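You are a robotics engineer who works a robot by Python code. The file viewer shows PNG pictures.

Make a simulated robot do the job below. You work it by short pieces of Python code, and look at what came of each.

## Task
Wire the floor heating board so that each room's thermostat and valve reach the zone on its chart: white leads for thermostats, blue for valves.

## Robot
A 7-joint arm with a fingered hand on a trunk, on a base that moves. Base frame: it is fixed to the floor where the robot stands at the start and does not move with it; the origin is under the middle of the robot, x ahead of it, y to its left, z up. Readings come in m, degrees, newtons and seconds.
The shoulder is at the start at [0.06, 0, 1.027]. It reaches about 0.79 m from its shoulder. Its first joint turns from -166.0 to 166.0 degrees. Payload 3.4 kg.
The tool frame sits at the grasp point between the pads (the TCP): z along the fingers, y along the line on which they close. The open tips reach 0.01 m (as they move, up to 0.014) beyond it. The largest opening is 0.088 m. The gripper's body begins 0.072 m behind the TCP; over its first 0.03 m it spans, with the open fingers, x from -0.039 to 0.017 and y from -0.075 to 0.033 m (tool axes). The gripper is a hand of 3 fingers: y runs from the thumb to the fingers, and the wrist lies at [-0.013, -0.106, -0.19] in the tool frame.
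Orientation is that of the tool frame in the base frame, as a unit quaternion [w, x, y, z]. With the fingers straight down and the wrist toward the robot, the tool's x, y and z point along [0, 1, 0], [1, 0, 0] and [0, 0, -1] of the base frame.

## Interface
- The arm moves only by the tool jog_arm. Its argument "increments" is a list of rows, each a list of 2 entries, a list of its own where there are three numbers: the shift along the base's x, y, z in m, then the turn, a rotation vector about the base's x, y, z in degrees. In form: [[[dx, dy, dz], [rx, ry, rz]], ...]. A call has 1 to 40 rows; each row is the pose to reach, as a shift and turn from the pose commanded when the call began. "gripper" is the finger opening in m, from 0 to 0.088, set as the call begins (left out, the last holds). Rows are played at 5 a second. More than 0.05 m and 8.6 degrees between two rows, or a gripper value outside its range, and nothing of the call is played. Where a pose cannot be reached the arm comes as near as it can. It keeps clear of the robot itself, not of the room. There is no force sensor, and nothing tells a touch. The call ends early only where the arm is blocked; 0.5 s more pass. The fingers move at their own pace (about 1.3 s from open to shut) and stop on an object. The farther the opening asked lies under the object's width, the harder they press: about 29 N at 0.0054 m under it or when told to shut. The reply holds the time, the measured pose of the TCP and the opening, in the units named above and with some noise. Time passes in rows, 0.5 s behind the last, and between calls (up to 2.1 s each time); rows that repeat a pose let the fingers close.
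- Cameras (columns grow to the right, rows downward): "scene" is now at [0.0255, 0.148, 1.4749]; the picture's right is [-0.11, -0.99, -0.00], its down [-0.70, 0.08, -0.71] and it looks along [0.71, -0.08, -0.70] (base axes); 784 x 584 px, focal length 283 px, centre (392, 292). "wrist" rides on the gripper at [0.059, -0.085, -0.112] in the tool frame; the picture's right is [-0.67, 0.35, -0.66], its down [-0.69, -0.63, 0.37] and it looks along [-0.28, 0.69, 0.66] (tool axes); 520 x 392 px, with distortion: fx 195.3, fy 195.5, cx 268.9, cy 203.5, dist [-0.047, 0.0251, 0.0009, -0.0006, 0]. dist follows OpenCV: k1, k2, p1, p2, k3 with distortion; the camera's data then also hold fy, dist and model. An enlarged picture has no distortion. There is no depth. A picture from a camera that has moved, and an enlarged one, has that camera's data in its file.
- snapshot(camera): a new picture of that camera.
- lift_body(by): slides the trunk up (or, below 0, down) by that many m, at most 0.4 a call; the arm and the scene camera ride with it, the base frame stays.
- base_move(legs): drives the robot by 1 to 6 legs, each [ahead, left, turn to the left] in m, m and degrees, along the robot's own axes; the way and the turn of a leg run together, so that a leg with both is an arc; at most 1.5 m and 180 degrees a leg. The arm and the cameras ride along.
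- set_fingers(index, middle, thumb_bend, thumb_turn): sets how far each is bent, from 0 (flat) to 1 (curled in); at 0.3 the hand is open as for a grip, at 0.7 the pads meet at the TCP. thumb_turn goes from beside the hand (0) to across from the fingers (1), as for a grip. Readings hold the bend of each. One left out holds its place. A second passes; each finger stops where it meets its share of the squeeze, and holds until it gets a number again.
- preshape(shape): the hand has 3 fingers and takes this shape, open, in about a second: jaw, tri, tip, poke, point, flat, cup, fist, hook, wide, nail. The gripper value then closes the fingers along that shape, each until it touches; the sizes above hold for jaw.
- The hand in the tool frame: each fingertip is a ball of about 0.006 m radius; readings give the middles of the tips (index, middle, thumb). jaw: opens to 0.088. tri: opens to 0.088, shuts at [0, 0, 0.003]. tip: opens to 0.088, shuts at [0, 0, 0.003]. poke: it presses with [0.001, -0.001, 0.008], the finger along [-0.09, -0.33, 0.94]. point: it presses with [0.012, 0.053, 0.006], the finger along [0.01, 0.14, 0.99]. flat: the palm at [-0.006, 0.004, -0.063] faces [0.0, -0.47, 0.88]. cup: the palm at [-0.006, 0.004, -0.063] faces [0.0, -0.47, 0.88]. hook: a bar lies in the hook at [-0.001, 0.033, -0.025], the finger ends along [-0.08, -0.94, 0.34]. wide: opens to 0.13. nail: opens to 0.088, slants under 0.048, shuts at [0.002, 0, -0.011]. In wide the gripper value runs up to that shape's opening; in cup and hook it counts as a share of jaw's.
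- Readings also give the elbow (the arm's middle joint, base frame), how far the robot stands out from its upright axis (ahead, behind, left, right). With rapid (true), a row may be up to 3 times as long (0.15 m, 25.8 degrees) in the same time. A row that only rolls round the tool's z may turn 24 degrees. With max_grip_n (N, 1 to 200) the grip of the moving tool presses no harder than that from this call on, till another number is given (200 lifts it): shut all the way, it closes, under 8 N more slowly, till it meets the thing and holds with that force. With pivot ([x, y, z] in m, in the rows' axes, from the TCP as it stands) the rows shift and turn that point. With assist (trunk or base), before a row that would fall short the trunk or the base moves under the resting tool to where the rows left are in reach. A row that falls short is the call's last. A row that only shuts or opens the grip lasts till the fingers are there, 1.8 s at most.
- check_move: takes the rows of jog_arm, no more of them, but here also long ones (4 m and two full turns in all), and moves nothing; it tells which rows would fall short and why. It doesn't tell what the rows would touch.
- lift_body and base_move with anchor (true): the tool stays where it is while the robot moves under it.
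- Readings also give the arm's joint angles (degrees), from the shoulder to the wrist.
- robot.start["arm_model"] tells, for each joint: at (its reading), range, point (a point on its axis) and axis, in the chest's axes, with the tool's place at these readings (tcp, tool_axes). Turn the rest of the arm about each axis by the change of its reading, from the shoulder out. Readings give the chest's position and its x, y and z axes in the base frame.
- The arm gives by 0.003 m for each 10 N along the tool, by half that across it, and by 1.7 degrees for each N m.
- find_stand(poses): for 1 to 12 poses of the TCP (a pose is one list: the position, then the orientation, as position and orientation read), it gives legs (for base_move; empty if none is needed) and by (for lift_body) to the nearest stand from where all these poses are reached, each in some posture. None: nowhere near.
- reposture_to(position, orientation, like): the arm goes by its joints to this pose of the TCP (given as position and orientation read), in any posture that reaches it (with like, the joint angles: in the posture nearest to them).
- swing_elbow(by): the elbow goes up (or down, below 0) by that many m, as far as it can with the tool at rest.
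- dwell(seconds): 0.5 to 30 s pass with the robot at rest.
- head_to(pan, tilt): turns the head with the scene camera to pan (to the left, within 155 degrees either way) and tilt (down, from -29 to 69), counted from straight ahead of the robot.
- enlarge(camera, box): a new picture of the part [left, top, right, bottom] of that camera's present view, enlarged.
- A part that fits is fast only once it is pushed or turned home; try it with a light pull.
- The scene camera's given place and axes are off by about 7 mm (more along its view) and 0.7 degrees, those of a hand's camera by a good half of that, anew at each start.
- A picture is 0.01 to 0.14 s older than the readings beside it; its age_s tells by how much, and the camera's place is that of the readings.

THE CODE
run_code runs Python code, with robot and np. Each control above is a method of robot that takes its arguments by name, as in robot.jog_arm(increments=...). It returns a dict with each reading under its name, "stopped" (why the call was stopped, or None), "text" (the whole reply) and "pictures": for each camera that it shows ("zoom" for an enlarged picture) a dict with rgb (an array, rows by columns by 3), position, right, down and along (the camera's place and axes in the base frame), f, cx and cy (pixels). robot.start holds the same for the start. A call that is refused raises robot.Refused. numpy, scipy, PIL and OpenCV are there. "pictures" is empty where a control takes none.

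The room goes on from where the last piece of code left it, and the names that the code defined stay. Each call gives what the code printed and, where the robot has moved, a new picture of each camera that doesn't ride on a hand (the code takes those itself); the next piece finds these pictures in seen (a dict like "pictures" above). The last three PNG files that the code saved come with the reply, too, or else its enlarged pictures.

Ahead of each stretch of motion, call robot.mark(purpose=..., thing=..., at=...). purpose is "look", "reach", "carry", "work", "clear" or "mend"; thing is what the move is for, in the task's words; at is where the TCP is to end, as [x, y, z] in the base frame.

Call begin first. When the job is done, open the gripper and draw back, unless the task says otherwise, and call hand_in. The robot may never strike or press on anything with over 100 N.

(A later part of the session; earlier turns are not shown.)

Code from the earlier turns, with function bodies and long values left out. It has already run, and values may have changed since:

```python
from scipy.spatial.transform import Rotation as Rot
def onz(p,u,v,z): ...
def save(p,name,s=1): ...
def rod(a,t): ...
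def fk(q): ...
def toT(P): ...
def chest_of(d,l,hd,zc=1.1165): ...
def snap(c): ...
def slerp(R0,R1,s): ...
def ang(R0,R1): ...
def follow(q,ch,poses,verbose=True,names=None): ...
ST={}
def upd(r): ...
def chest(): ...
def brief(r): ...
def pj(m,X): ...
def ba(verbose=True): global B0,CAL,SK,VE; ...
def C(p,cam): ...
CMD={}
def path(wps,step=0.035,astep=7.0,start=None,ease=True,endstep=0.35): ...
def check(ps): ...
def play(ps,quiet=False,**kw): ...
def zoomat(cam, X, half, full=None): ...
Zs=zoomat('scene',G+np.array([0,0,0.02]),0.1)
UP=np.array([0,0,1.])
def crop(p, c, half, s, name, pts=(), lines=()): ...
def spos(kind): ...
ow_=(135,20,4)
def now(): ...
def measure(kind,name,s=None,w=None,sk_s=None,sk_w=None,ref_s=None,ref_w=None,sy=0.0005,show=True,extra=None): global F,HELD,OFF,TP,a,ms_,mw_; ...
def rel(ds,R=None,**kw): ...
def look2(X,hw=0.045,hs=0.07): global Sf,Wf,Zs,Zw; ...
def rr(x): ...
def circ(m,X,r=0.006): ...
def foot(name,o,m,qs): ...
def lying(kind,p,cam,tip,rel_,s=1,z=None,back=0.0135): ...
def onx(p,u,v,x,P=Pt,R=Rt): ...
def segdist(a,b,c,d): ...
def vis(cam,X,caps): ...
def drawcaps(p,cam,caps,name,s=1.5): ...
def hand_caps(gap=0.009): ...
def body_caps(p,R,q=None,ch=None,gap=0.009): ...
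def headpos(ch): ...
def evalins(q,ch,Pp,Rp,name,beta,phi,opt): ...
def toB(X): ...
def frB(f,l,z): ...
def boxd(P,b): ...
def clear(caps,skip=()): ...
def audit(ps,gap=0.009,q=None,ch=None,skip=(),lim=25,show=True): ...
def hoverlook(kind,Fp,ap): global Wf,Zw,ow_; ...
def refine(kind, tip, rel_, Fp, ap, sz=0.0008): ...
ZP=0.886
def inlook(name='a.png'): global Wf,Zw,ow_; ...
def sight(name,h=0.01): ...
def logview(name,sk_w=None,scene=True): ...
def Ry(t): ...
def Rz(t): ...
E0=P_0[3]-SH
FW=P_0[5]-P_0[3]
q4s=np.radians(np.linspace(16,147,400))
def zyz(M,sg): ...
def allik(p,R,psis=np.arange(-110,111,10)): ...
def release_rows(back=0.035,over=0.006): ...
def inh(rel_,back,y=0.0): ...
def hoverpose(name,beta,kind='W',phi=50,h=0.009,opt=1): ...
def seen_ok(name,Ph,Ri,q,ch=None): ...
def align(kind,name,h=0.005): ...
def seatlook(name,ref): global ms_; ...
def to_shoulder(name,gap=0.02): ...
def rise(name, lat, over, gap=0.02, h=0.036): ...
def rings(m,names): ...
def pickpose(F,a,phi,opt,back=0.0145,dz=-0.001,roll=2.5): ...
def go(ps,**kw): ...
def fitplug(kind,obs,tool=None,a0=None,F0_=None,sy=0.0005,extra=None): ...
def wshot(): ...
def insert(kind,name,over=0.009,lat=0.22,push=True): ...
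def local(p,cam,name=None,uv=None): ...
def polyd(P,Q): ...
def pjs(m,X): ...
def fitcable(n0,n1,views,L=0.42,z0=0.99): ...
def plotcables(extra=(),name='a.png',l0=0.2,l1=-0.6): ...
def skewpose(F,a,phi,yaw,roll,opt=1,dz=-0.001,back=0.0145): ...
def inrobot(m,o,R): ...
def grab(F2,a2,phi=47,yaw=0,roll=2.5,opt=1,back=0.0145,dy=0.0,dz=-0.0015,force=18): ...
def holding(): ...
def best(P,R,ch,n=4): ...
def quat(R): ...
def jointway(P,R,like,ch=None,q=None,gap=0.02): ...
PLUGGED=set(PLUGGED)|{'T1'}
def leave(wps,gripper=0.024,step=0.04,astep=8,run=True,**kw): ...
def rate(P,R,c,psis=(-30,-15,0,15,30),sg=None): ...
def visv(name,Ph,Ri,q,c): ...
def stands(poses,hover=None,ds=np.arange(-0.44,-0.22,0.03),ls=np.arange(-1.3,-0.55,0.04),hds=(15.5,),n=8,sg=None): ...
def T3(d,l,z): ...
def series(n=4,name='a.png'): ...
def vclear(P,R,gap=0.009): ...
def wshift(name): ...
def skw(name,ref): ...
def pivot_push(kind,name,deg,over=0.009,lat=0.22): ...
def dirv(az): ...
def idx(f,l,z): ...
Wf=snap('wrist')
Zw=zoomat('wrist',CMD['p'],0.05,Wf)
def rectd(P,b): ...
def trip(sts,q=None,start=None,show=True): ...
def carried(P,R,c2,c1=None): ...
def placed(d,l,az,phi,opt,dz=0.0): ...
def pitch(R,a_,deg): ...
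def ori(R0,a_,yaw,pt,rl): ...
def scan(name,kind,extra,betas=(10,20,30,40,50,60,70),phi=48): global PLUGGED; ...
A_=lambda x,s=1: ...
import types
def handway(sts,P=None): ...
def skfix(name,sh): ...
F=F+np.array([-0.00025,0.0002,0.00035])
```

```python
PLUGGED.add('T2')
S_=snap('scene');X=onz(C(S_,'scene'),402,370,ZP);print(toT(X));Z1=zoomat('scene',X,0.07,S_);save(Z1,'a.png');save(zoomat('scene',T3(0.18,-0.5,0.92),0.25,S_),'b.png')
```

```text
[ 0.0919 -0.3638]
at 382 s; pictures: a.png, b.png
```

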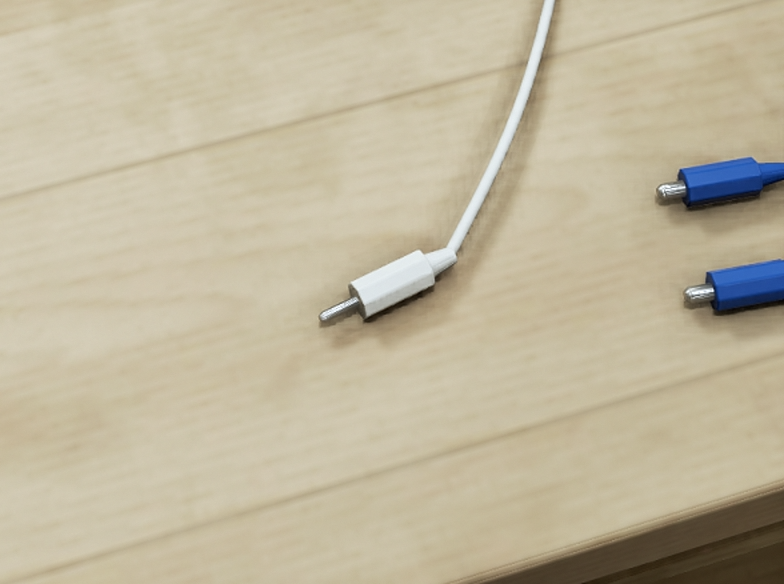

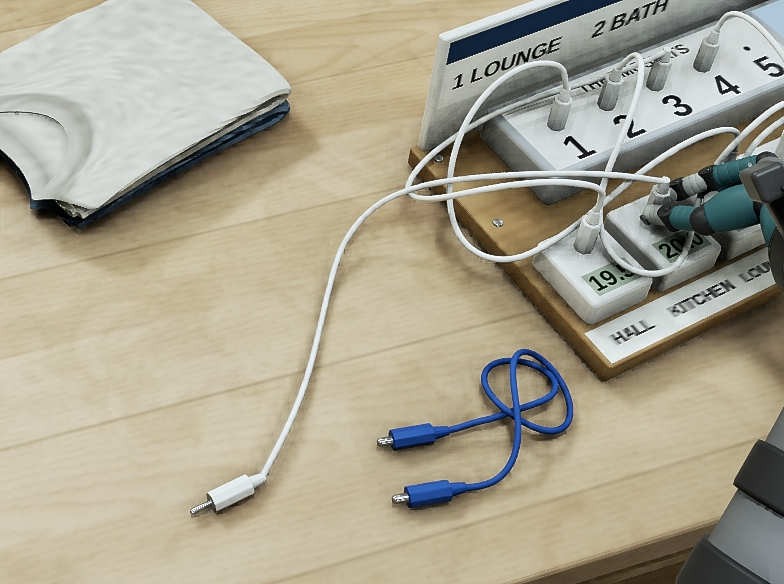

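```python
Fp,ap,az=lying('W',Z1,'scene',(325,318),(454,255))
Pp,Rp=pickpose(Fp,ap,47,1)
ch=chest();print(toT(ch[0]))
for sg in (1,-1):
    m_,q_=rate(Pp,Rp,ch,psis=(-45,-30,-15,0,15,30,45),sg=sg);print('pick',sg,round(m_),None if q_ is None else np.round(q_))
for d,l in ((-0.24,-0.36),(-0.24,-0.45),(-0.24,-0.55),(-0.24,-0.65),(-0.24,-0.75)):
  c2=chest_of(d,l,15.5,1.1067)
  print(d,l,[(sg,round(rate(Pp,Rp,c2,sg=sg)[0])) for sg in(1,-1)],[(b,sg,round(rate(*hoverpose('ZT5',b,'W',48),c2,sg=sg)[0])) for b in(50,65) for sg in (1,-1)])
old=set(PLUGGED);scan('ZT5','W',[],betas=(20,30,40,50,60,70,80))
ps=leave([(T3(0.1,-0.55,1.06),slerp(CMD['R'],Rp,0.5)),(Pp+UP*0.07,Rp),(Pp+UP*0.03,Rp)],run=False,skip=('T2',));print(ang(CMD['R'],Rp))
```

```text
len 0.0482 (model 0.0483) az 116.9 face [0.4026 0.2201 0.886 ] table [ 0.0904 -0.3519]
[-0.2795 -0.3599]
pick 1 19 [ 14.  52.   0.  86.  14.  96. 136.]
pick -1 7 [ -11.   59.  -35.   86. -146. -104.  -62.]
-0.24 -0.36 [(1, 24), (-1, 12)] [(50, 1, -99), (50, -1, -99), (65, 1, -99), (65, -1, -99)]
-0.24 -0.45 [(1, 28), (-1, 15)] [(50, 1, -99), (50, -1, -99), (65, 1, -99), (65, -1, -99)]
-0.24 -0.55 [(1, 25), (-1, 22)] [(50, 1, 62), (50, -1, 42), (65, 1, 45), (65, -1, 36)]
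-0.24 -0.65 [(1, 20), (-1, 27)] [(50, 1, 50), (50, -1, 50), (65, 1, 63), (65, -1, 50)]
-0.24 -0.75 [(1, 7), (-1, 31)] [(50, 1, 34), (50, -1, 34), (65, 1, 46), (65, -1, 46)]
ZT5 20 {'plugT5': (13.6, 'flange')}
ZT5 30 {'plugT5': (12.9, 'flange')}
ZT5 40 {}
ZT5 50 {}
ZT5 60 {}
ZT5 70 {'sign': (13.3, 'finger')}
ZT5 80 {'sign': (8.4, 'finger')}
rows 26 end q [   3.  105. -144.    7. -156. -115.  172.] err 0.6263 margin 0 max dq 51 min|q6| 34 {'therm': (-0.2, 'tip', 0), 'shirt': (17.4, 'j6', 25), 'plugT3': (5.5, 'finger', 2)}
135.74212257157805
at 382 s; pictures: none, as the robot has not moved
```

```python
Pw=T3(0.10,-0.62,1.09)
ps=leave([(Pw,CMD['R'])],run=False,skip=('T2',));Q=audit(ps,show=False)
m_,ql=rate(Pp+UP*0.035,Rp,ch,psis=(-30,-15,0,15,30),sg=1);print(m_,ql)
q1=jointway(Pp+UP*0.035,Rp,ql,q=Q[-1])
for s in np.linspace(0,1,11):
    qq=Q[-1]+(q1-Q[-1])*s;p,Rr,_,_=fk(qq);p=ch[1]@p+ch[0];print(np.round(toT(p),3),round(p[2],3),np.round(ch[1]@Rr[:,2],2))
```

```text
rows 11 end q [  52.    0.  -12.  127. -102.  -46.  134.] err 0.0000 margin 20 max dq 8 min|q6| 42 {'therm': (-0.2, 'tip', 0), 'plugT3': (5.5, 'finger', 2)}
15.10554908341237 [ 13.994   47.1517   0.      87.8516  13.7355  99.8945 136.5679]
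goal q [ 14.  47.   0.  88.  14. 100. 137.] err 0.0000
   [ 0.484 -0.036  1.09 ] plugT1 (135.4, 'tip')
   [ 0.548 -0.094  1.075] plugT2 (111.5, 'tip')
   [ 0.571 -0.124  1.036] plugT3 (73.8, 'tip')
   [ 0.559 -0.105  0.977] plugT2 (21.9, 'tip')
   [ 0.52  -0.032  0.92 ] therm (-6.2, 'tip')
   [0.465 0.083 0.896] table (4.0, 'tip')
   [0.41  0.206 0.922] table (33.8, 'tip')
[ 0.1  -0.62] 1.09 [ 0.45  0.63 -0.63]
[ 0.131 -0.668] 1.083 [ 0.59  0.49 -0.64]
[ 0.151 -0.704] 1.069 [ 0.67  0.35 -0.65]
[ 0.16  -0.726] 1.046 [ 0.69  0.22 -0.69]
[ 0.16  -0.727] 1.014 [ 0.66  0.12 -0.74]
[ 0.154 -0.707] 0.977 [ 0.57  0.07 -0.82]
[ 0.144 -0.665] 0.941 [ 0.43  0.08 -0.9 ]
[ 0.131 -0.604] 0.912 [ 0.26  0.16 -0.95]
[ 0.118 -0.528] 0.897 [ 0.06  0.28 -0.96]
[ 0.105 -0.446] 0.9 [-0.14  0.44 -0.89]
[ 0.094 -0.368] 0.922 [-0.34  0.59 -0.73]
at 382 s; pictures: none, as the robot has not moved
```

```python
def turnway(R0,R1,long=True,n=4):
    rv=Rot.from_matrix(R1@R0.T).as_rotvec();th=np.linalg.norm(rv);ax=rv/th
    if long: th=th-2*np.pi
    return [rod(ax,th*s)@R0 for s in np.linspace(0,1,n+1)[1:]]
Rs=turnway(CMD['R'],Rp,n=4);print([np.round(R[:,2],2) for R in Rs])
wps=[(T3(0.13,-0.62,1.07),Rs[0]),(T3(0.11,-0.52,1.05),Rs[1]),(T3(0.10,-0.43,1.0),Rs[2]),(Pp+UP*0.03,Rp)]
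ps=leave(wps,run=False,skip=('T2',),astep=8.4);Q=audit(ps+[(Pp,Rp)],gap=0.022,skip=('T2',));print(np.round(Q[::4]));print(check(ps))
```

```text
[array([ 0.36,  0.87, -0.33]), array([-0.01,  0.98, -0.22]), array([-0.34,  0.84, -0.41]), array([-0.34,  0.59, -0.73])]
rows 34 end q [   2.   49.  -16.   88. -158. -102.  -51.] err 0.0463 margin 0 max dq 13 min|q6| 42 {'therm': (-0.2, 'tip', 0), 'plugT1': (-14.5, 'j6', 24), 'plugT3': (5.5, 'finger', 2)}
rows 35 end q [  -2.   55.  -22.   86. -154. -100.  -55.] err 0.0463 margin 0 max dq 13 min|q6| 42 {'therm': (-0.2, 'tip', 0), 'table': (-1.2, 'tip', 34), 'plugT1': (-14.5, 'j6', 24), 'plugT3': (5.0, 'finger', 2)}
[[  56.   42.   -3.  102.  -79.  -42.  111.]
 [  58.   38.   -5.  102.  -85.  -45.  117.]
 [  64.   34.   -4.  102.  -86.  -67.  107.]
 [  73.   41.    7.  102.  -90.  -92.   84.]
 [  82.   58.   28.   91. -111. -103.   66.]
 [  80.   73.   45.   79. -135. -112.   53.]
 [  73.   85.   64.   72. -164. -115.   41.]
 [  45.   63.   30.   74. -164. -115.   -8.]
 [   9.   49.   -8.   86. -161. -104.  -46.]]
would fall short: row 25, 26, 27, 28, 29, 30, 31, 32, 33, 34 (row 25: joint 5, 6 at its end (1 is at the shoulder); short by 0.004 m and 3.0 degrees; another posture of the arm reaches the last pose; with assist the robot looks for a place from which the rows are in reach)
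fingertips at the last pose, as now bent (base frame): [[0.403, 0.203, 0.917], [0.427, 0.181, 0.961], [0.418, 0.212, 0.919]]
at 382 s; pictures: scene
```

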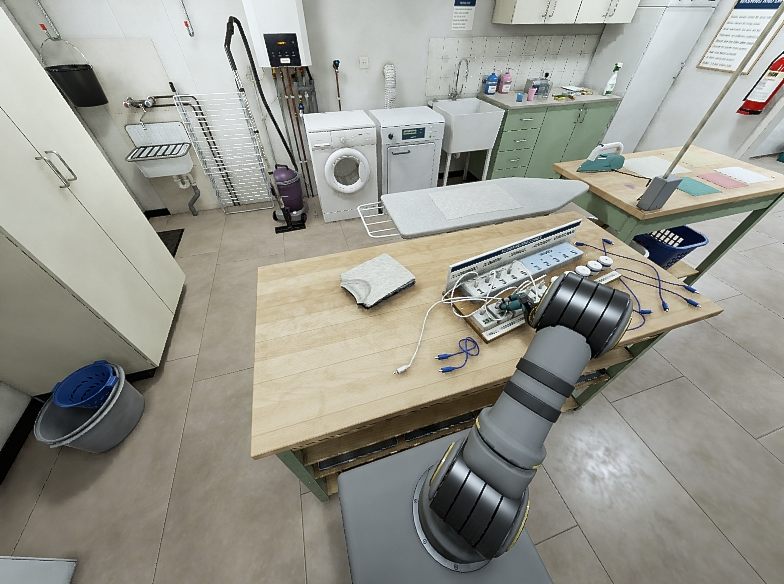

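```python
def jpath(q0,q1,ch,n=11):
    out=[]
    for s in np.linspace(0,1,n):
        qq=q0+(q1-q0)*s;p,Rr,_,_=fk(qq);out.append((ch[1]@p+ch[0],ch[1]@Rr,qq))
    return out
qn=np.array(ST['joint angles']);Rn=CMD['R'].copy();res=[]
for Ps in (T3(0.12,-0.66,1.06),T3(0.12,-0.58,1.08),T3(0.14,-0.5,1.1)):
    qs=follow(qn,ch,[(CMD['p']+UP*0.06,Rn),(Ps,Rn)],verbose=False)[-1][0]
    for Pe in (T3(0.10,-0.39,1.0),T3(0.11,-0.42,1.04),T3(0.13,-0.45,1.08)):
        for yaw in (0,20,40):
            for pt in (0,-20,20):
                Re=Rz(np.radians(yaw))@pitch(Rp,ap,pt);m_,qe=rate(Pe,Re,ch,sg=1,psis=(-15,0,15))
                if qe is None or m_<10: continue
                J=jpath(qs,qe,ch);zs=[p[2] for p,_,_ in J];Ls=sum(np.linalg.norm(a[0]-b[0]) for a,b in zip(J,J[1:]))
                res.append((round(min(zs)-min(zs[0],zs[-1]),3),round(min(zs),3),round(Ls,2),np.round(toT(Ps),2),np.round(toT(Pe),2),yaw,pt,round(m_),np.round(qe)))
for r_ in sorted(res,key=lambda x:-x[0])[:12]: print(*r_)
```

```text
Traceback (most recent call last):
  File "code239", line 13, in <module>
    Re=Rz(np.radians(yaw))@pitch(Rp,ap,pt);m_,qe=rate(Pe,Re,ch,sg=1,psis=(-15,0,15))
                                                 ~~~~^^^^^^^^^^^^^^^^^^^^^^^^^^^^^^^
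  File "code139", line 15, in rate
    o,Cc=c;s=[(margin(q).min()-0.15*abs(psi),q) for psi,q in allik(Cc.T@(P-o),Cc.T@R,np.array(psis)) if q[1]>-10 and (sg is None or q[5]*sg>0)]
                                                             ~~~~~^^^^^^^^^^^^^^^^^^^^^^^^^^^^^^^^^^
  File "code67", line 12, in allik
    if L>Ls[0] or L<Ls[-1]: return out
         ~~^^^
IndexError: invalid index to scalar variable.
at 382 s; pictures: none, as the robot has not moved
```

```python
Ls=np.array([np.linalg.norm(E0+Ry(t)@FW) for t in q4s])
def names_of(co):
    s=set(co.co_names)
    for c in co.co_consts:
        if isinstance(c,types.CodeType): s|=names_of(c)
    return s
used=set()
for k,v in list(globals().items()):
    if isinstance(v,types.FunctionType) and v.__code__.co_filename.startswith('code'): used|=names_of(v.__code__)
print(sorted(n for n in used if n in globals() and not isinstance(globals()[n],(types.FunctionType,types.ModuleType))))
def flipsearch(starts,ends,yaws=(0,20,40),pts=(0,-20,20),sg=1,n=12):
    qn=np.array(ST['joint angles']);Rn=CMD['R'].copy();res=[];ch=chest()
    for Ps in starts:
        qs=follow(qn,ch,[(CMD['p']+UP*0.06,Rn),(Ps,Rn)],verbose=False)[-1][0]
        for Pe in ends:
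            for yaw in yaws:
                for pt in pts:
                    Re=Rz(np.radians(yaw))@pitch(Rp,ap,pt);m_,qe=rate(Pe,Re,ch,sg=sg,psis=(-15,0,15))
                    if qe is None or m_<10: continue
                    J=jpath(qs,qe,ch);zs=[p[2] for p,_,_ in J];ln=sum(np.linalg.norm(a[0]-b[0]) for a,b in zip(J,J[1:]))
                    res.append((round(min(zs)-min(zs[0],zs[-1]),3),round(min(zs),3),round(ln,2),np.round(toT(Ps),2),np.round(toT(Pe),2),yaw,pt,round(m_),np.round(qe)))
    for r_ in sorted(res,key=lambda x:-x[0])[:n]: print(*r_)
flipsearch((T3(0.12,-0.66,1.06),T3(0.12,-0.58,1.08),T3(0.14,-0.5,1.1)),(T3(0.10,-0.39,1.0),T3(0.11,-0.42,1.04),T3(0.13,-0.45,1.08)))
```

```text
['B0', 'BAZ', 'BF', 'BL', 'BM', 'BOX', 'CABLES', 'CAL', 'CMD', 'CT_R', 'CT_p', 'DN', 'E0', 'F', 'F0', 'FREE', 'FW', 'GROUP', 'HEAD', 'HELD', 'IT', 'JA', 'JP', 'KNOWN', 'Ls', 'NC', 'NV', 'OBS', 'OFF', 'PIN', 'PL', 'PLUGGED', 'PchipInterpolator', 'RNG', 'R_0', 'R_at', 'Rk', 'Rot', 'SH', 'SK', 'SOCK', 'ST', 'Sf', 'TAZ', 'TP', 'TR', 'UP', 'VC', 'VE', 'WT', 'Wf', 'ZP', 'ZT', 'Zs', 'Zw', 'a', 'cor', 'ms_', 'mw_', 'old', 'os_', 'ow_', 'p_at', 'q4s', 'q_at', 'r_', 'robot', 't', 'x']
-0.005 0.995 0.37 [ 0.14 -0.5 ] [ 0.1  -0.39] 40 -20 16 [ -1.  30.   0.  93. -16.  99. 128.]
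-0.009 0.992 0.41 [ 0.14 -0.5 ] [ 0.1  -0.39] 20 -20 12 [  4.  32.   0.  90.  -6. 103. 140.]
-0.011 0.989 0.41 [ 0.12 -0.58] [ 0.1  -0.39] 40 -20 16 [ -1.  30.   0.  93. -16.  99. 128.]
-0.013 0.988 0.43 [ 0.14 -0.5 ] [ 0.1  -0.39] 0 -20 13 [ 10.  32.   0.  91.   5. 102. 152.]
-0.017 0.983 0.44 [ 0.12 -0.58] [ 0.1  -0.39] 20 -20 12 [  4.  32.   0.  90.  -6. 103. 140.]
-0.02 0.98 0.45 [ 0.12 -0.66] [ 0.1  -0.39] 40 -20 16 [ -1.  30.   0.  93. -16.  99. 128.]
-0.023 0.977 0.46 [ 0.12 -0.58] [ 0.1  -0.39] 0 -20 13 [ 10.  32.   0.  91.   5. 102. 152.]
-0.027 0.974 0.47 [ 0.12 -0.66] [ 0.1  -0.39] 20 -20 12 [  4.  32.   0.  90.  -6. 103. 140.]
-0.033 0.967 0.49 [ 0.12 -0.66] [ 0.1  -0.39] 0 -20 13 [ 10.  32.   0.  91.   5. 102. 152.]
at 382 s; pictures: none, as the robot has not moved
```

```python
Ps=T3(0.13,-0.51,1.1)
ps=leave([(T3(0.13,-0.66,1.06),CMD['R']),(Ps,CMD['R'])],run=False,skip=('T2',));Q=audit(ps,show=False)
for Pe,yaw,pt in ((Pp+UP*0.07,0,0),(T3(0.095,-0.38,0.975),15,-5),(T3(0.1,-0.39,0.99),25,-10)):
    Re=Rz(np.radians(yaw))@pitch(Rp,ap,pt);m_,qe=rate(Pe,Re,ch,sg=1,psis=(-15,0,15));print(round(m_),np.round(qe))
    print([(*np.round(toT(p),2).tolist(),round(float(p[2]),3)) for p,_,_ in jpath(Q[-1],qe,ch)])
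print(check(ps))
```

```text
rows 14 end q [ 46. -17.   1. 142. -97. -31. 142.] err 0.0000 margin 5 max dq 8 min|q6| 31 {'therm': (-0.2, 'tip', 0), 'plugT3': (5.5, 'finger', 2)}
11 [ 14.  42.   0.  89.  14. 104. 138.]
[(0.13, -0.51, 1.1), (0.16, -0.56, 1.102), (0.17, -0.6, 1.092), (0.17, -0.63, 1.071), (0.16, -0.64, 1.041), (0.15, -0.63, 1.007), (0.14, -0.6, 0.974), (0.12, -0.55, 0.95), (0.11, -0.49, 0.937), (0.1, -0.43, 0.94), (0.09, -0.37, 0.958)]
8 [  9.  41.   0.  86.   3. 107. 133.]
[(0.13, -0.51, 1.1), (0.16, -0.56, 1.103), (0.17, -0.6, 1.097), (0.18, -0.63, 1.081), (0.18, -0.64, 1.056), (0.17, -0.63, 1.027), (0.15, -0.6, 0.998), (0.14, -0.56, 0.974), (0.12, -0.5, 0.961), (0.11, -0.44, 0.961), (0.09, -0.38, 0.975)]
8 [  6.  38.   0.  85.  -5. 107. 129.]
[(0.13, -0.51, 1.1), (0.16, -0.56, 1.104), (0.18, -0.59, 1.101), (0.18, -0.62, 1.088), (0.18, -0.63, 1.068), (0.18, -0.62, 1.043), (0.17, -0.6, 1.017), (0.15, -0.56, 0.995), (0.13, -0.51, 0.981), (0.12, -0.45, 0.979), (0.1, -0.39, 0.99)]
every row is in reach
fingertips at the last pose, as now bent (base frame): [[0.492, 0.076, 1.101], [0.456, 0.045, 1.129], [0.476, 0.085, 1.101]]
at 382 s; pictures: scene
```

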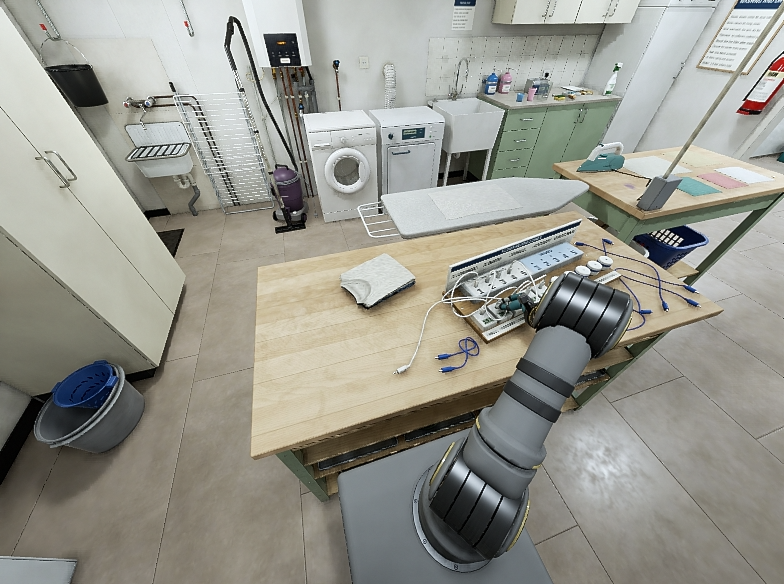

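```python
ps=leave([(T3(0.135,-0.70,1.05),CMD['R'])],run=False,skip=('T2',));Q=audit(ps,show=False)
for d,l in ((-0.245,-0.62),(-0.245,-0.68)):
    c2=chest_of(d,l,15.5,1.1067)
    m_,qe=rate(Pp+UP*0.035,Rp,c2,sg=-1);print(d,l,round(m_),np.round(qe),'ZT5',[(b,round(rate(*hoverpose('ZT5',b,'W',48),c2,sg=-1)[0]),np.round(rate(*hoverpose('ZT5',b,'W',48),c2,sg=-1)[1]).tolist(),float(visv('ZT5',*hoverpose('ZT5',b,'W',48),rate(*hoverpose('ZT5',b,'W',48),c2,sg=-1)[1],c2))) for b in (40,50,60,70)])
    for p,R_,qq in jpath(Q[-1],qe,c2,9):
        c=clear(body_caps(p,R_,qq,c2,0.02));k=min(c,key=lambda k:c[k][0]);print('   ',np.round(toT(p),2),round(p[2],3),np.round(R_[:,2],2),k,c[k])
```

```text
rows 9 end q [ 55.  22. -11. 108. -97. -49. 131.] err 0.0000 margin 39 max dq 6 min|q6| 42 {'therm': (-0.2, 'tip', 0), 'plugT3': (5.5, 'finger', 2)}
-0.245 -0.62 24 [ -21.   44.    0.   94. -140.  -87.  -24.] ZT5 [(40, 49, [41.0, 38.0, 0.0, 98.0, -85.0, -38.0, 115.0], 8.1), (50, 51, [43.0, 43.0, 0.0, 89.0, -97.0, -46.0, 121.0], 8.2), (60, 47, [44.0, 49.0, 0.0, 79.0, -107.0, -56.0, 125.0], 8.7), (70, 44, [45.0, 57.0, 0.0, 65.0, -114.0, -66.0, 128.0], 9.6)]
    [ 0.16 -0.97] 1.048 [ 0.46  0.62 -0.63] valves (105.5, 'tip')
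    [ 0.21 -0.88] 1.023 [ 0.18  0.6  -0.78] plugT5 (55.9, 'tip')
    [ 0.24 -0.79] 0.999 [-0.    0.47 -0.88] plugT4 (31.6, 'tip')
    [ 0.25 -0.71] 0.979 [-0.05  0.32 -0.94] plugZT2 (27.2, 'tip')
    [ 0.24 -0.63] 0.961 [-0.01  0.25 -0.97] ctl (19.1, 'tip')
    [ 0.22 -0.55] 0.946 [ 0.05  0.28 -0.96] board (42.7, 'tip')
    [ 0.19 -0.48] 0.935 [ 0.03  0.4  -0.92] plugT1 (29.4, 'cam')
    [ 0.15 -0.42] 0.927 [-0.1   0.53 -0.84] table (36.6, 'tip')
    [ 0.09 -0.37] 0.923 [-0.34  0.59 -0.73] table (34.0, 'tip')
-0.245 -0.68 28 [ -28.   48.    0.   86. -136.  -87.  -18.] ZT5 [(40, 38, [35.0, 32.0, 0.0, 109.0, -72.0, -35.0, 106.0], 7.5), (50, 46, [37.0, 37.0, 0.0, 101.0, -88.0, -42.0, 114.0], 7.4), (60, 53, [39.0, 42.0, 0.0, 92.0, -99.0, -50.0, 119.0], 7.7), (70, 50, [39.0, 48.0, 0.0, 82.0, -108.0, -59.0, 122.0], 8.5)]
    [ 0.16 -1.03] 1.048 [ 0.46  0.62 -0.63] valves (108.4, 'tip')
    [ 0.22 -0.94] 1.025 [ 0.18  0.61 -0.77] valves (79.2, 'tip')
    [ 0.25 -0.85] 1.003 [ 0.    0.48 -0.87] plugT5 (38.6, 'tip')
    [ 0.27 -0.75] 0.984 [-0.05  0.35 -0.94] plugZT3 (22.7, 'tip')
    [ 0.26 -0.66] 0.966 [-0.01  0.27 -0.96] plugZT1 (12.0, 'tip')
    [ 0.24 -0.58] 0.951 [ 0.04  0.3  -0.95] ctl (32.9, 'finger')
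    [ 0.21 -0.5 ] 0.939 [ 0.02  0.41 -0.91] plugT1 (39.4, 'cam')
    [ 0.16 -0.43] 0.929 [-0.11  0.54 -0.84] table (38.9, 'tip')
    [ 0.09 -0.37] 0.923 [-0.34  0.59 -0.73] table (34.0, 'tip')
at 382 s; pictures: none, as the robot has not moved
```

```python
robot.mark(purpose='clear',thing='white plug in the KITCHEN thermostat',at=[float(x) for x in ps[-1][0]])
go(ps,gripper=0.024)
look2(SK['T2']+UP*0.02);ms_=local(Zs,'scene','ZT5');tt=np.linspace(0,2*np.pi,25);ring=lambda n,h,r:[pj(ms_,SK[n]+[r*np.cos(x),r*np.sin(x),h]) for x in tt]
os_=crop(Zs,pj(ms_,SK['T2']+UP*0.015),90,5,'a.png',lines=[ring('T2',0,0.0065),ring('T2',0.0263,0.0043)])[0]
```

```text
t 384.2 rows 9 stop None pos [ 0.5408 -0.1026  1.0539] err mm [1.9 0.7 3.9] deg 0.5 gap 0.0263 q [55.8, 21.3, -10.0, 107.5, -98.5, -48.0, 132.4]
scene socket shift mm [-0.0352 -0.1828]
at 384 s; pictures: scene, a.png
```

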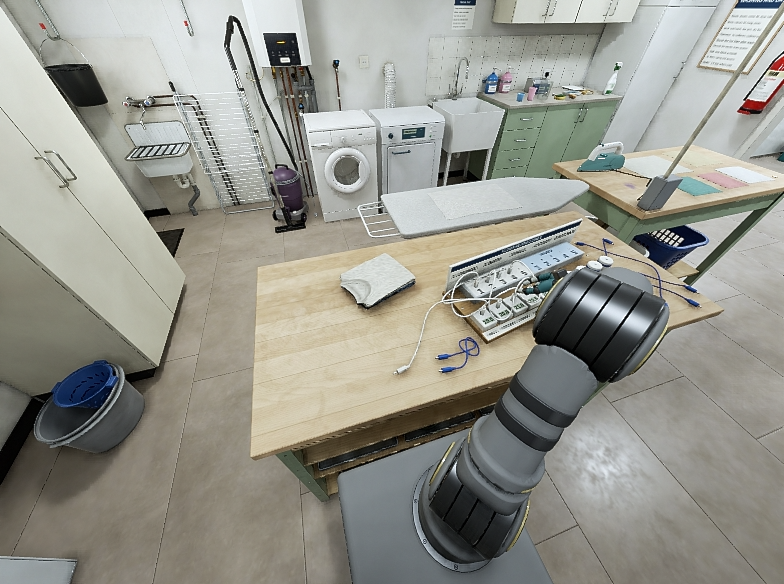

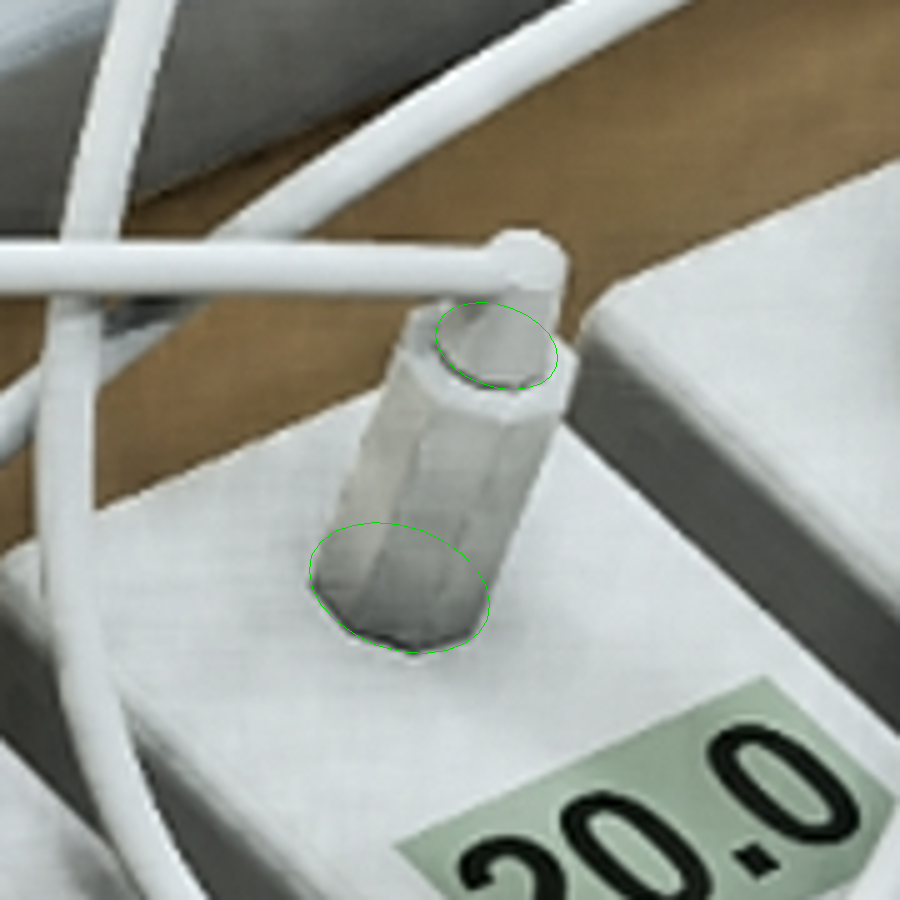

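```python
robot.mark(purpose='reach',thing='free plug of the KITCHEN thermostat lead',at=[float(x) for x in Pp])
r=upd(robot.base_move(legs=trip([(-0.25,-0.63,15.5)])));brief(r);now();print(toT(chest()[0]))
S_=snap('scene');Z1=zoomat('scene',Fp-0.013*ap,0.06,S_);m=C(Z1,'scene');mk=[pj(m,Fp+spos('W')[k]*ap) for k in('tip','rel')];print(mk);save(Z1,'a.png');save(zoomat('scene',T3(0.2,-0.62,0.92),0.3,S_),'b.png')
```

```text
[[0.027, -0.27, -0.838]] {'table1': 0.04, 'table2': 1.043, 'cupboard': 1.063, 'pole': 0.934}
t 386.4 stop None pos [0.6366, -0.3576, 1.0544] gap 0.0263 q [55.8, 21.3, -10.0, 107.4, -98.6, -48.1, 132.5] chest [0.1499, -0.1357, 1.1082] hd 15.6
[-0.2485 -0.6269]
[array([302.7995, 333.2832]), array([468.0703, 252.1229])]
at 386 s; pictures: scene, a.png, b.png
```

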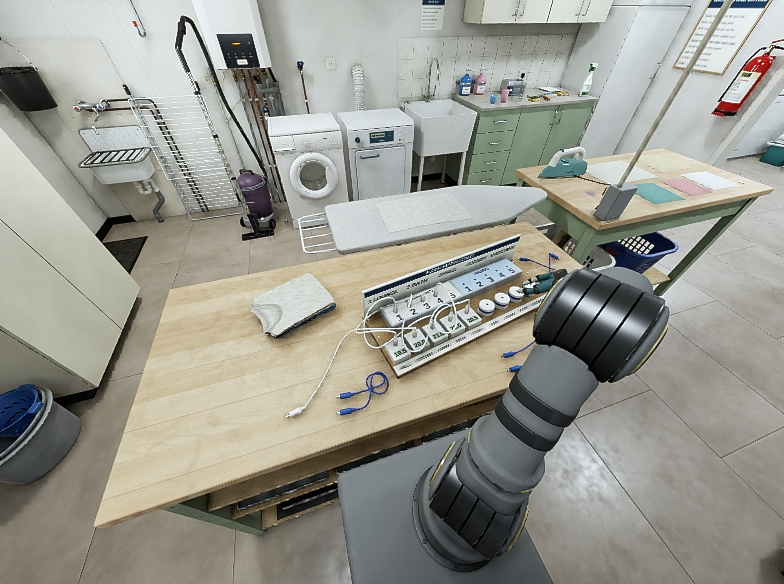

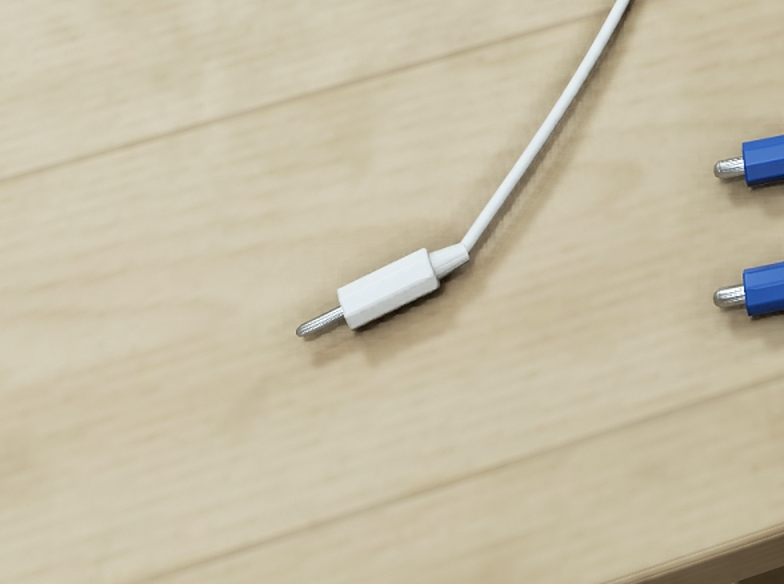

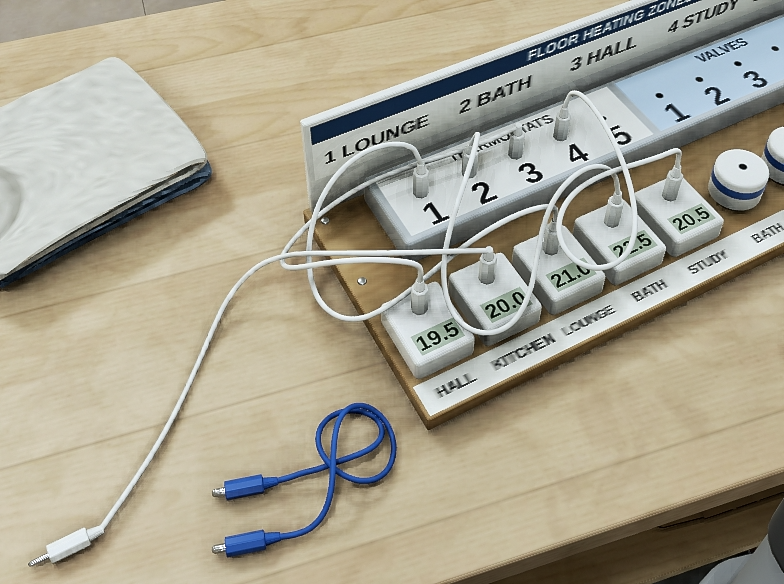

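```python
Fp,ap,az=lying('W',Z1,'scene',(303,330),(466,252))
Pp,Rp=pickpose(Fp,ap,47,1);ch=chest();qn=np.array(ST['joint angles'])
def jrots(q0,q1,ss,ch=None):
    ch=ch or chest();return [ch[1]@fk(q0+(q1-q0)*s)[1] for s in ss]
m_,qe=rate(Pp+UP*0.035,Rp,ch,sg=-1)
Rw=jrots(qn,qe,(0.15,0.3,0.45,0.6,0.75,0.88))
Pw=[T3(0.18,-0.87,1.06),T3(0.19,-0.78,1.06),T3(0.19,-0.68,1.055),T3(0.17,-0.58,1.04),T3(0.14,-0.48,1.01),T3(0.11,-0.41,0.97)]
ps=path(list(zip(Pw,Rw))+[(Pp+UP*0.03,Rp)],step=0.04,astep=8.3);Q=audit(ps+[(Pp,Rp)],gap=0.022,lim=40);print(np.round(Q[::4]));print(check(ps))
print([(n,np.round(toT(a_),3),round(a_[2],3)) for a_,b_,r_1,n in body_caps(Pp,Rp) if n=='cam'])
```

```text
len 0.0475 (model 0.0483) az 116.2 face [0.4032 0.2206 0.886 ] table [ 0.0911 -0.3516]
rows 33 end q [ -26.   50.   -6.   91. -135.  -86.  -28.] err 0.0000 margin 26 max dq 6 min|q6| 50 {'table': (-1.2, 'tip', 32)}
[[  55.   21.  -10.  108.  -99.  -50.  129.]
 [  48.   17.  -10.  109. -109.  -58.  113.]
 [  40.   16.   -9.  108. -116.  -66.   95.]
 [  32.   15.   -6.  109. -122.  -72.   76.]
 [  22.   14.   -2.  110. -126.  -76.   56.]
 [  12.   16.    3.  112. -130.  -78.   36.]
 [   0.   23.    6.  109. -133.  -79.   14.]
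 [ -14.   36.    3.  101. -137.  -82.   -9.]
 [ -26.   50.   -6.   91. -135.  -86.  -28.]]
would fall short: row 24 (row 24: joint 4 at its end (1 is at the shoulder); short by 0.019 m and 271.0 degrees; another posture of the arm reaches the last pose; with assist the robot looks for a place from which the rows are in reach)
fingertips at the last pose, as now bent (base frame): [[0.393, 0.199, 0.916], [0.425, 0.187, 0.951], [0.426, 0.214, 0.915]]
[('cam', array([ 0.213, -0.477]), np.float64(0.932))]
at 386 s; pictures: scene
```

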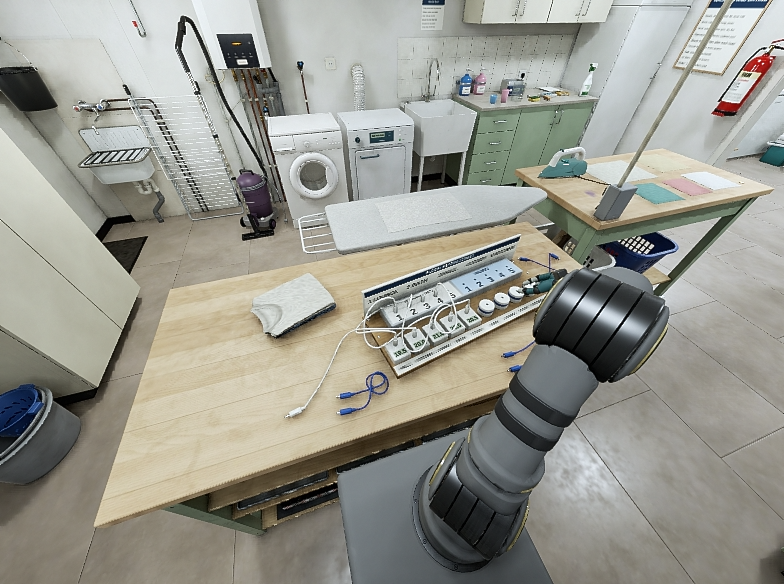

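```python
def rows_of(ps):
    out=[];prev=np.zeros(3)
    for p,R in ps:
        rv=Rot.from_matrix(R@CMD['R'].T).as_rotvec();th=np.linalg.norm(rv)
        if th>1e-6:
            alt=rv*(th-2*np.pi)/th
            if np.linalg.norm(alt-prev)<np.linalg.norm(rv-prev): rv=alt
        prev=rv;out.append([[float(x) for x in p-CMD['p']],[float(x) for x in np.degrees(rv)]])
    return out
rw=np.array([r_[1] for r_ in rows_of(ps)]);print(np.round(np.linalg.norm(np.diff(rw,axis=0),axis=1),1),np.linalg.norm(rw[-1]))
print(check(ps))
try:
    go(ps,gripper=0.024);hoverlook('W',Fp,ap)
except robot.Refused as e: print('refused',e)
```

```text
[ 6.9  8.2  8.2  8.2  8.2  8.2  8.2  8.2  8.2  8.3  8.3  8.3  8.3  8.3  8.5  8.5  8.5  8.5  8.9  9.1  9.2  9.3  9.6 10.5 10.8 11.1 11.9 13.  12.9 10.1  6.8] 224.4365422902139
every row is in reach
fingertips at the last pose, as now bent (base frame): [[0.393, 0.199, 0.916], [0.425, 0.187, 0.951], [0.426, 0.214, 0.915]]
t 394.1 rows 32 stop None pos [0.4103 0.2044 0.917 ] err mm [-0.2 -1.6 -0.4] deg 0.4 gap 0.0262 q [-1.9, 48.4, 24.6, 92.3, -154.2, -79.8, -13.1]
at 394 s; pictures: scene, a.png
```

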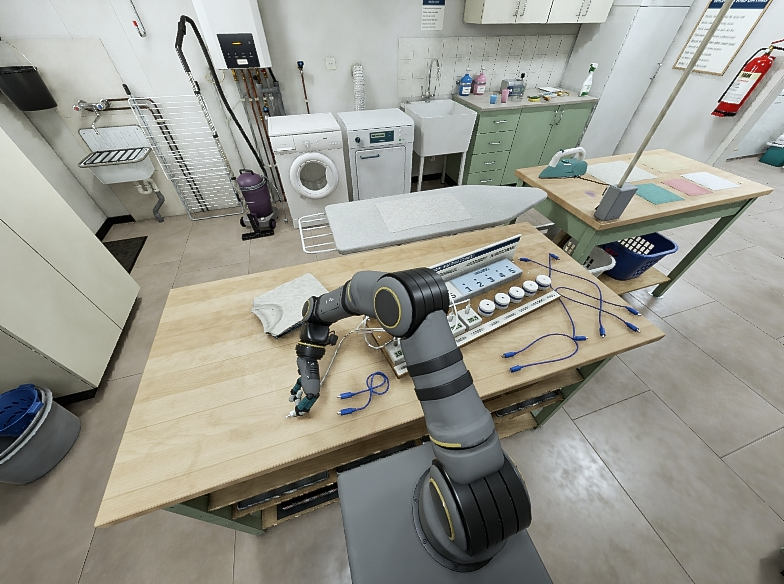

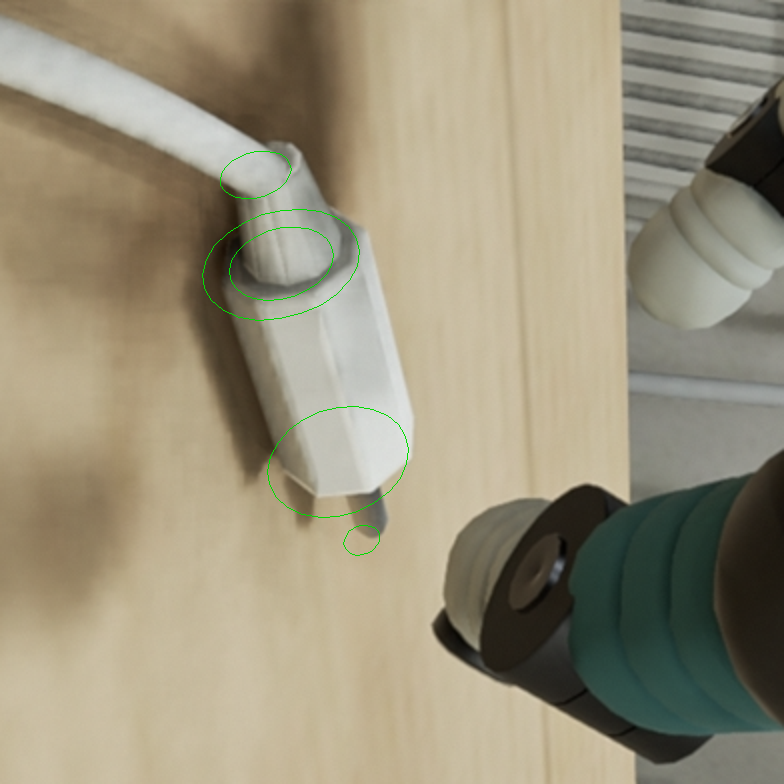

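```python
F2,a2=refine('W',(371,521),(267,164),Fp,ap)
save(zoomat('scene',T3(0.17,-0.44,0.93),0.13),'b.png');save(Wf,'c.png',1.5)
```

```text
shift mm [-1.8312 -0.8937  0.063 ] daz 0.9 res [ 0.6  0.7 -0.7 -0.5 -1.5 -0.7  0.1  0.5]
at 394 s; pictures: b.png, c.png
```

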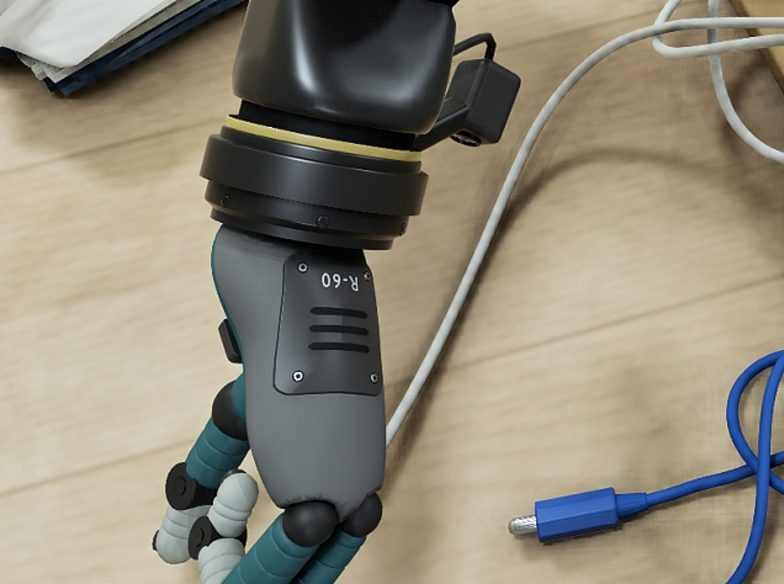

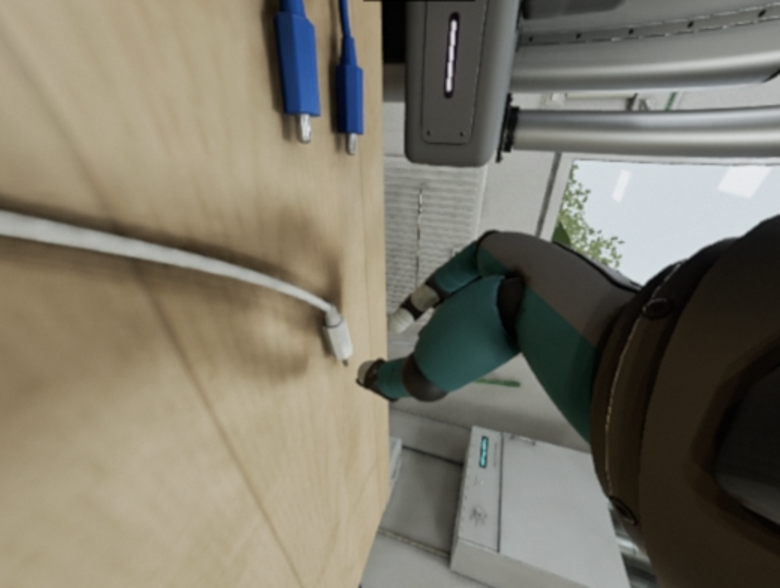

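```python
def down(F2,a2,phi=47,opt=1,dz=-0.002,back=0.0145,kind='W'):
    Pp,Rp=pickpose(F2,a2,phi,opt,back,dz);now();play(path([(Pp+UP*0.014,Rp),(Pp,Rp)],step=0.015,endstep=0.25));hoverlook(kind,F2,a2)
def shut(force=16):
    r=rel([(0,0,0)]*3,gripper=0.0,max_grip_n=force);inlook();return holding()
down(F2,a2)
```

```text
t 395.5 rows 4 stop None pos [0.4109 0.2051 0.8886] err mm [ 2.  -0.1  2.1] deg 0.2 gap 0.0257 q [-8.5, 51.6, 16.3, 90.1, -150.7, -80.2, -18.7]
at 396 s; pictures: scene, a.png
```

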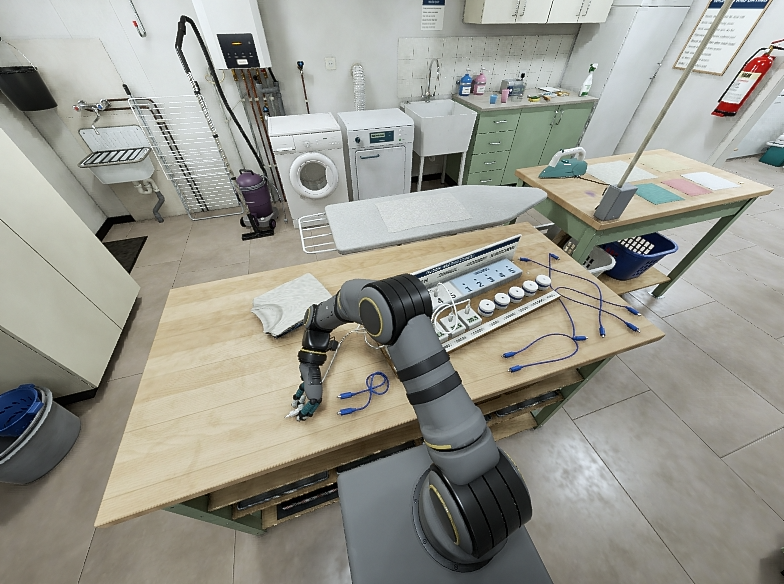

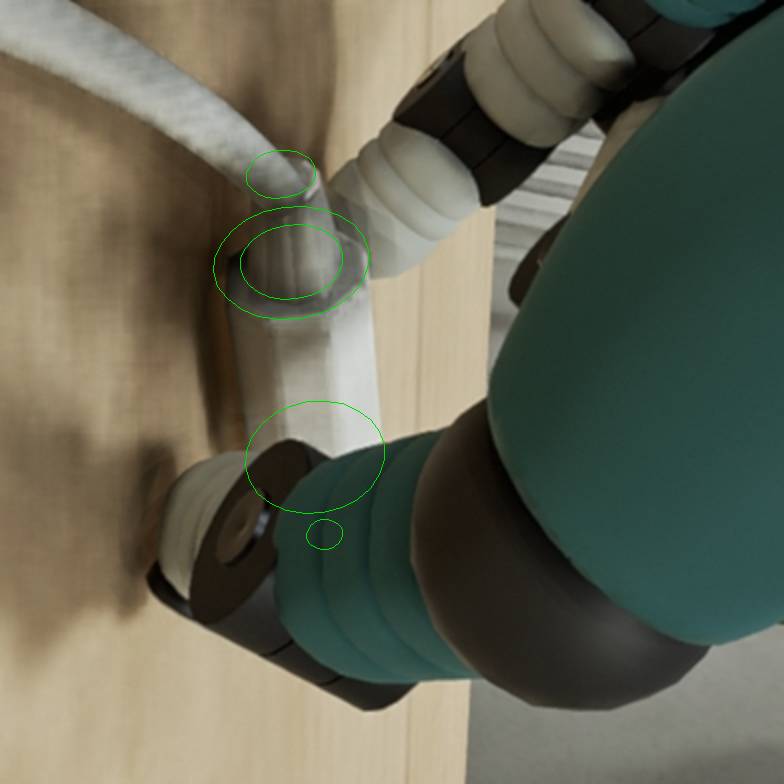

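```python
print(shut(16))
ch=chest();qn=np.array(ST['joint angles'])
Ph,Ri=hoverpose('ZT5',55,'W',48);m_,qe=rate(Ph+UP*0.06,Ri,ch,sg=-1);print(m_,np.round(qe));seen_ok('ZT5',Ph,Ri,rate(Ph,Ri,ch,sg=-1)[1])
plotcables(extra=body_caps(Ph,Ri),l0=0.2,l1=-0.5,name='b.png')
```

```text
t 397.2 rows 3 stop None pos [0.4098 0.2053 0.8896] err mm [0.9 0.1 3.1] deg 0.4 gap 0.007 q [-8.5, 51.6, 16.4, 90.0, -150.6, -80.3, -18.7]
tips apart 0.0193 [0.0009 0.0101 0.004 ] [-0.0021 -0.0092  0.0026]
True
39.68992284524913 [  43.   39.    0.   84. -108.  -52.  132.]
vis [(np.float64(15.4), 'tip'), (np.float64(8.3), 'tip'), (np.float64(13.6), 'finger')]
at 397 s; pictures: scene, a.png, b.png
```

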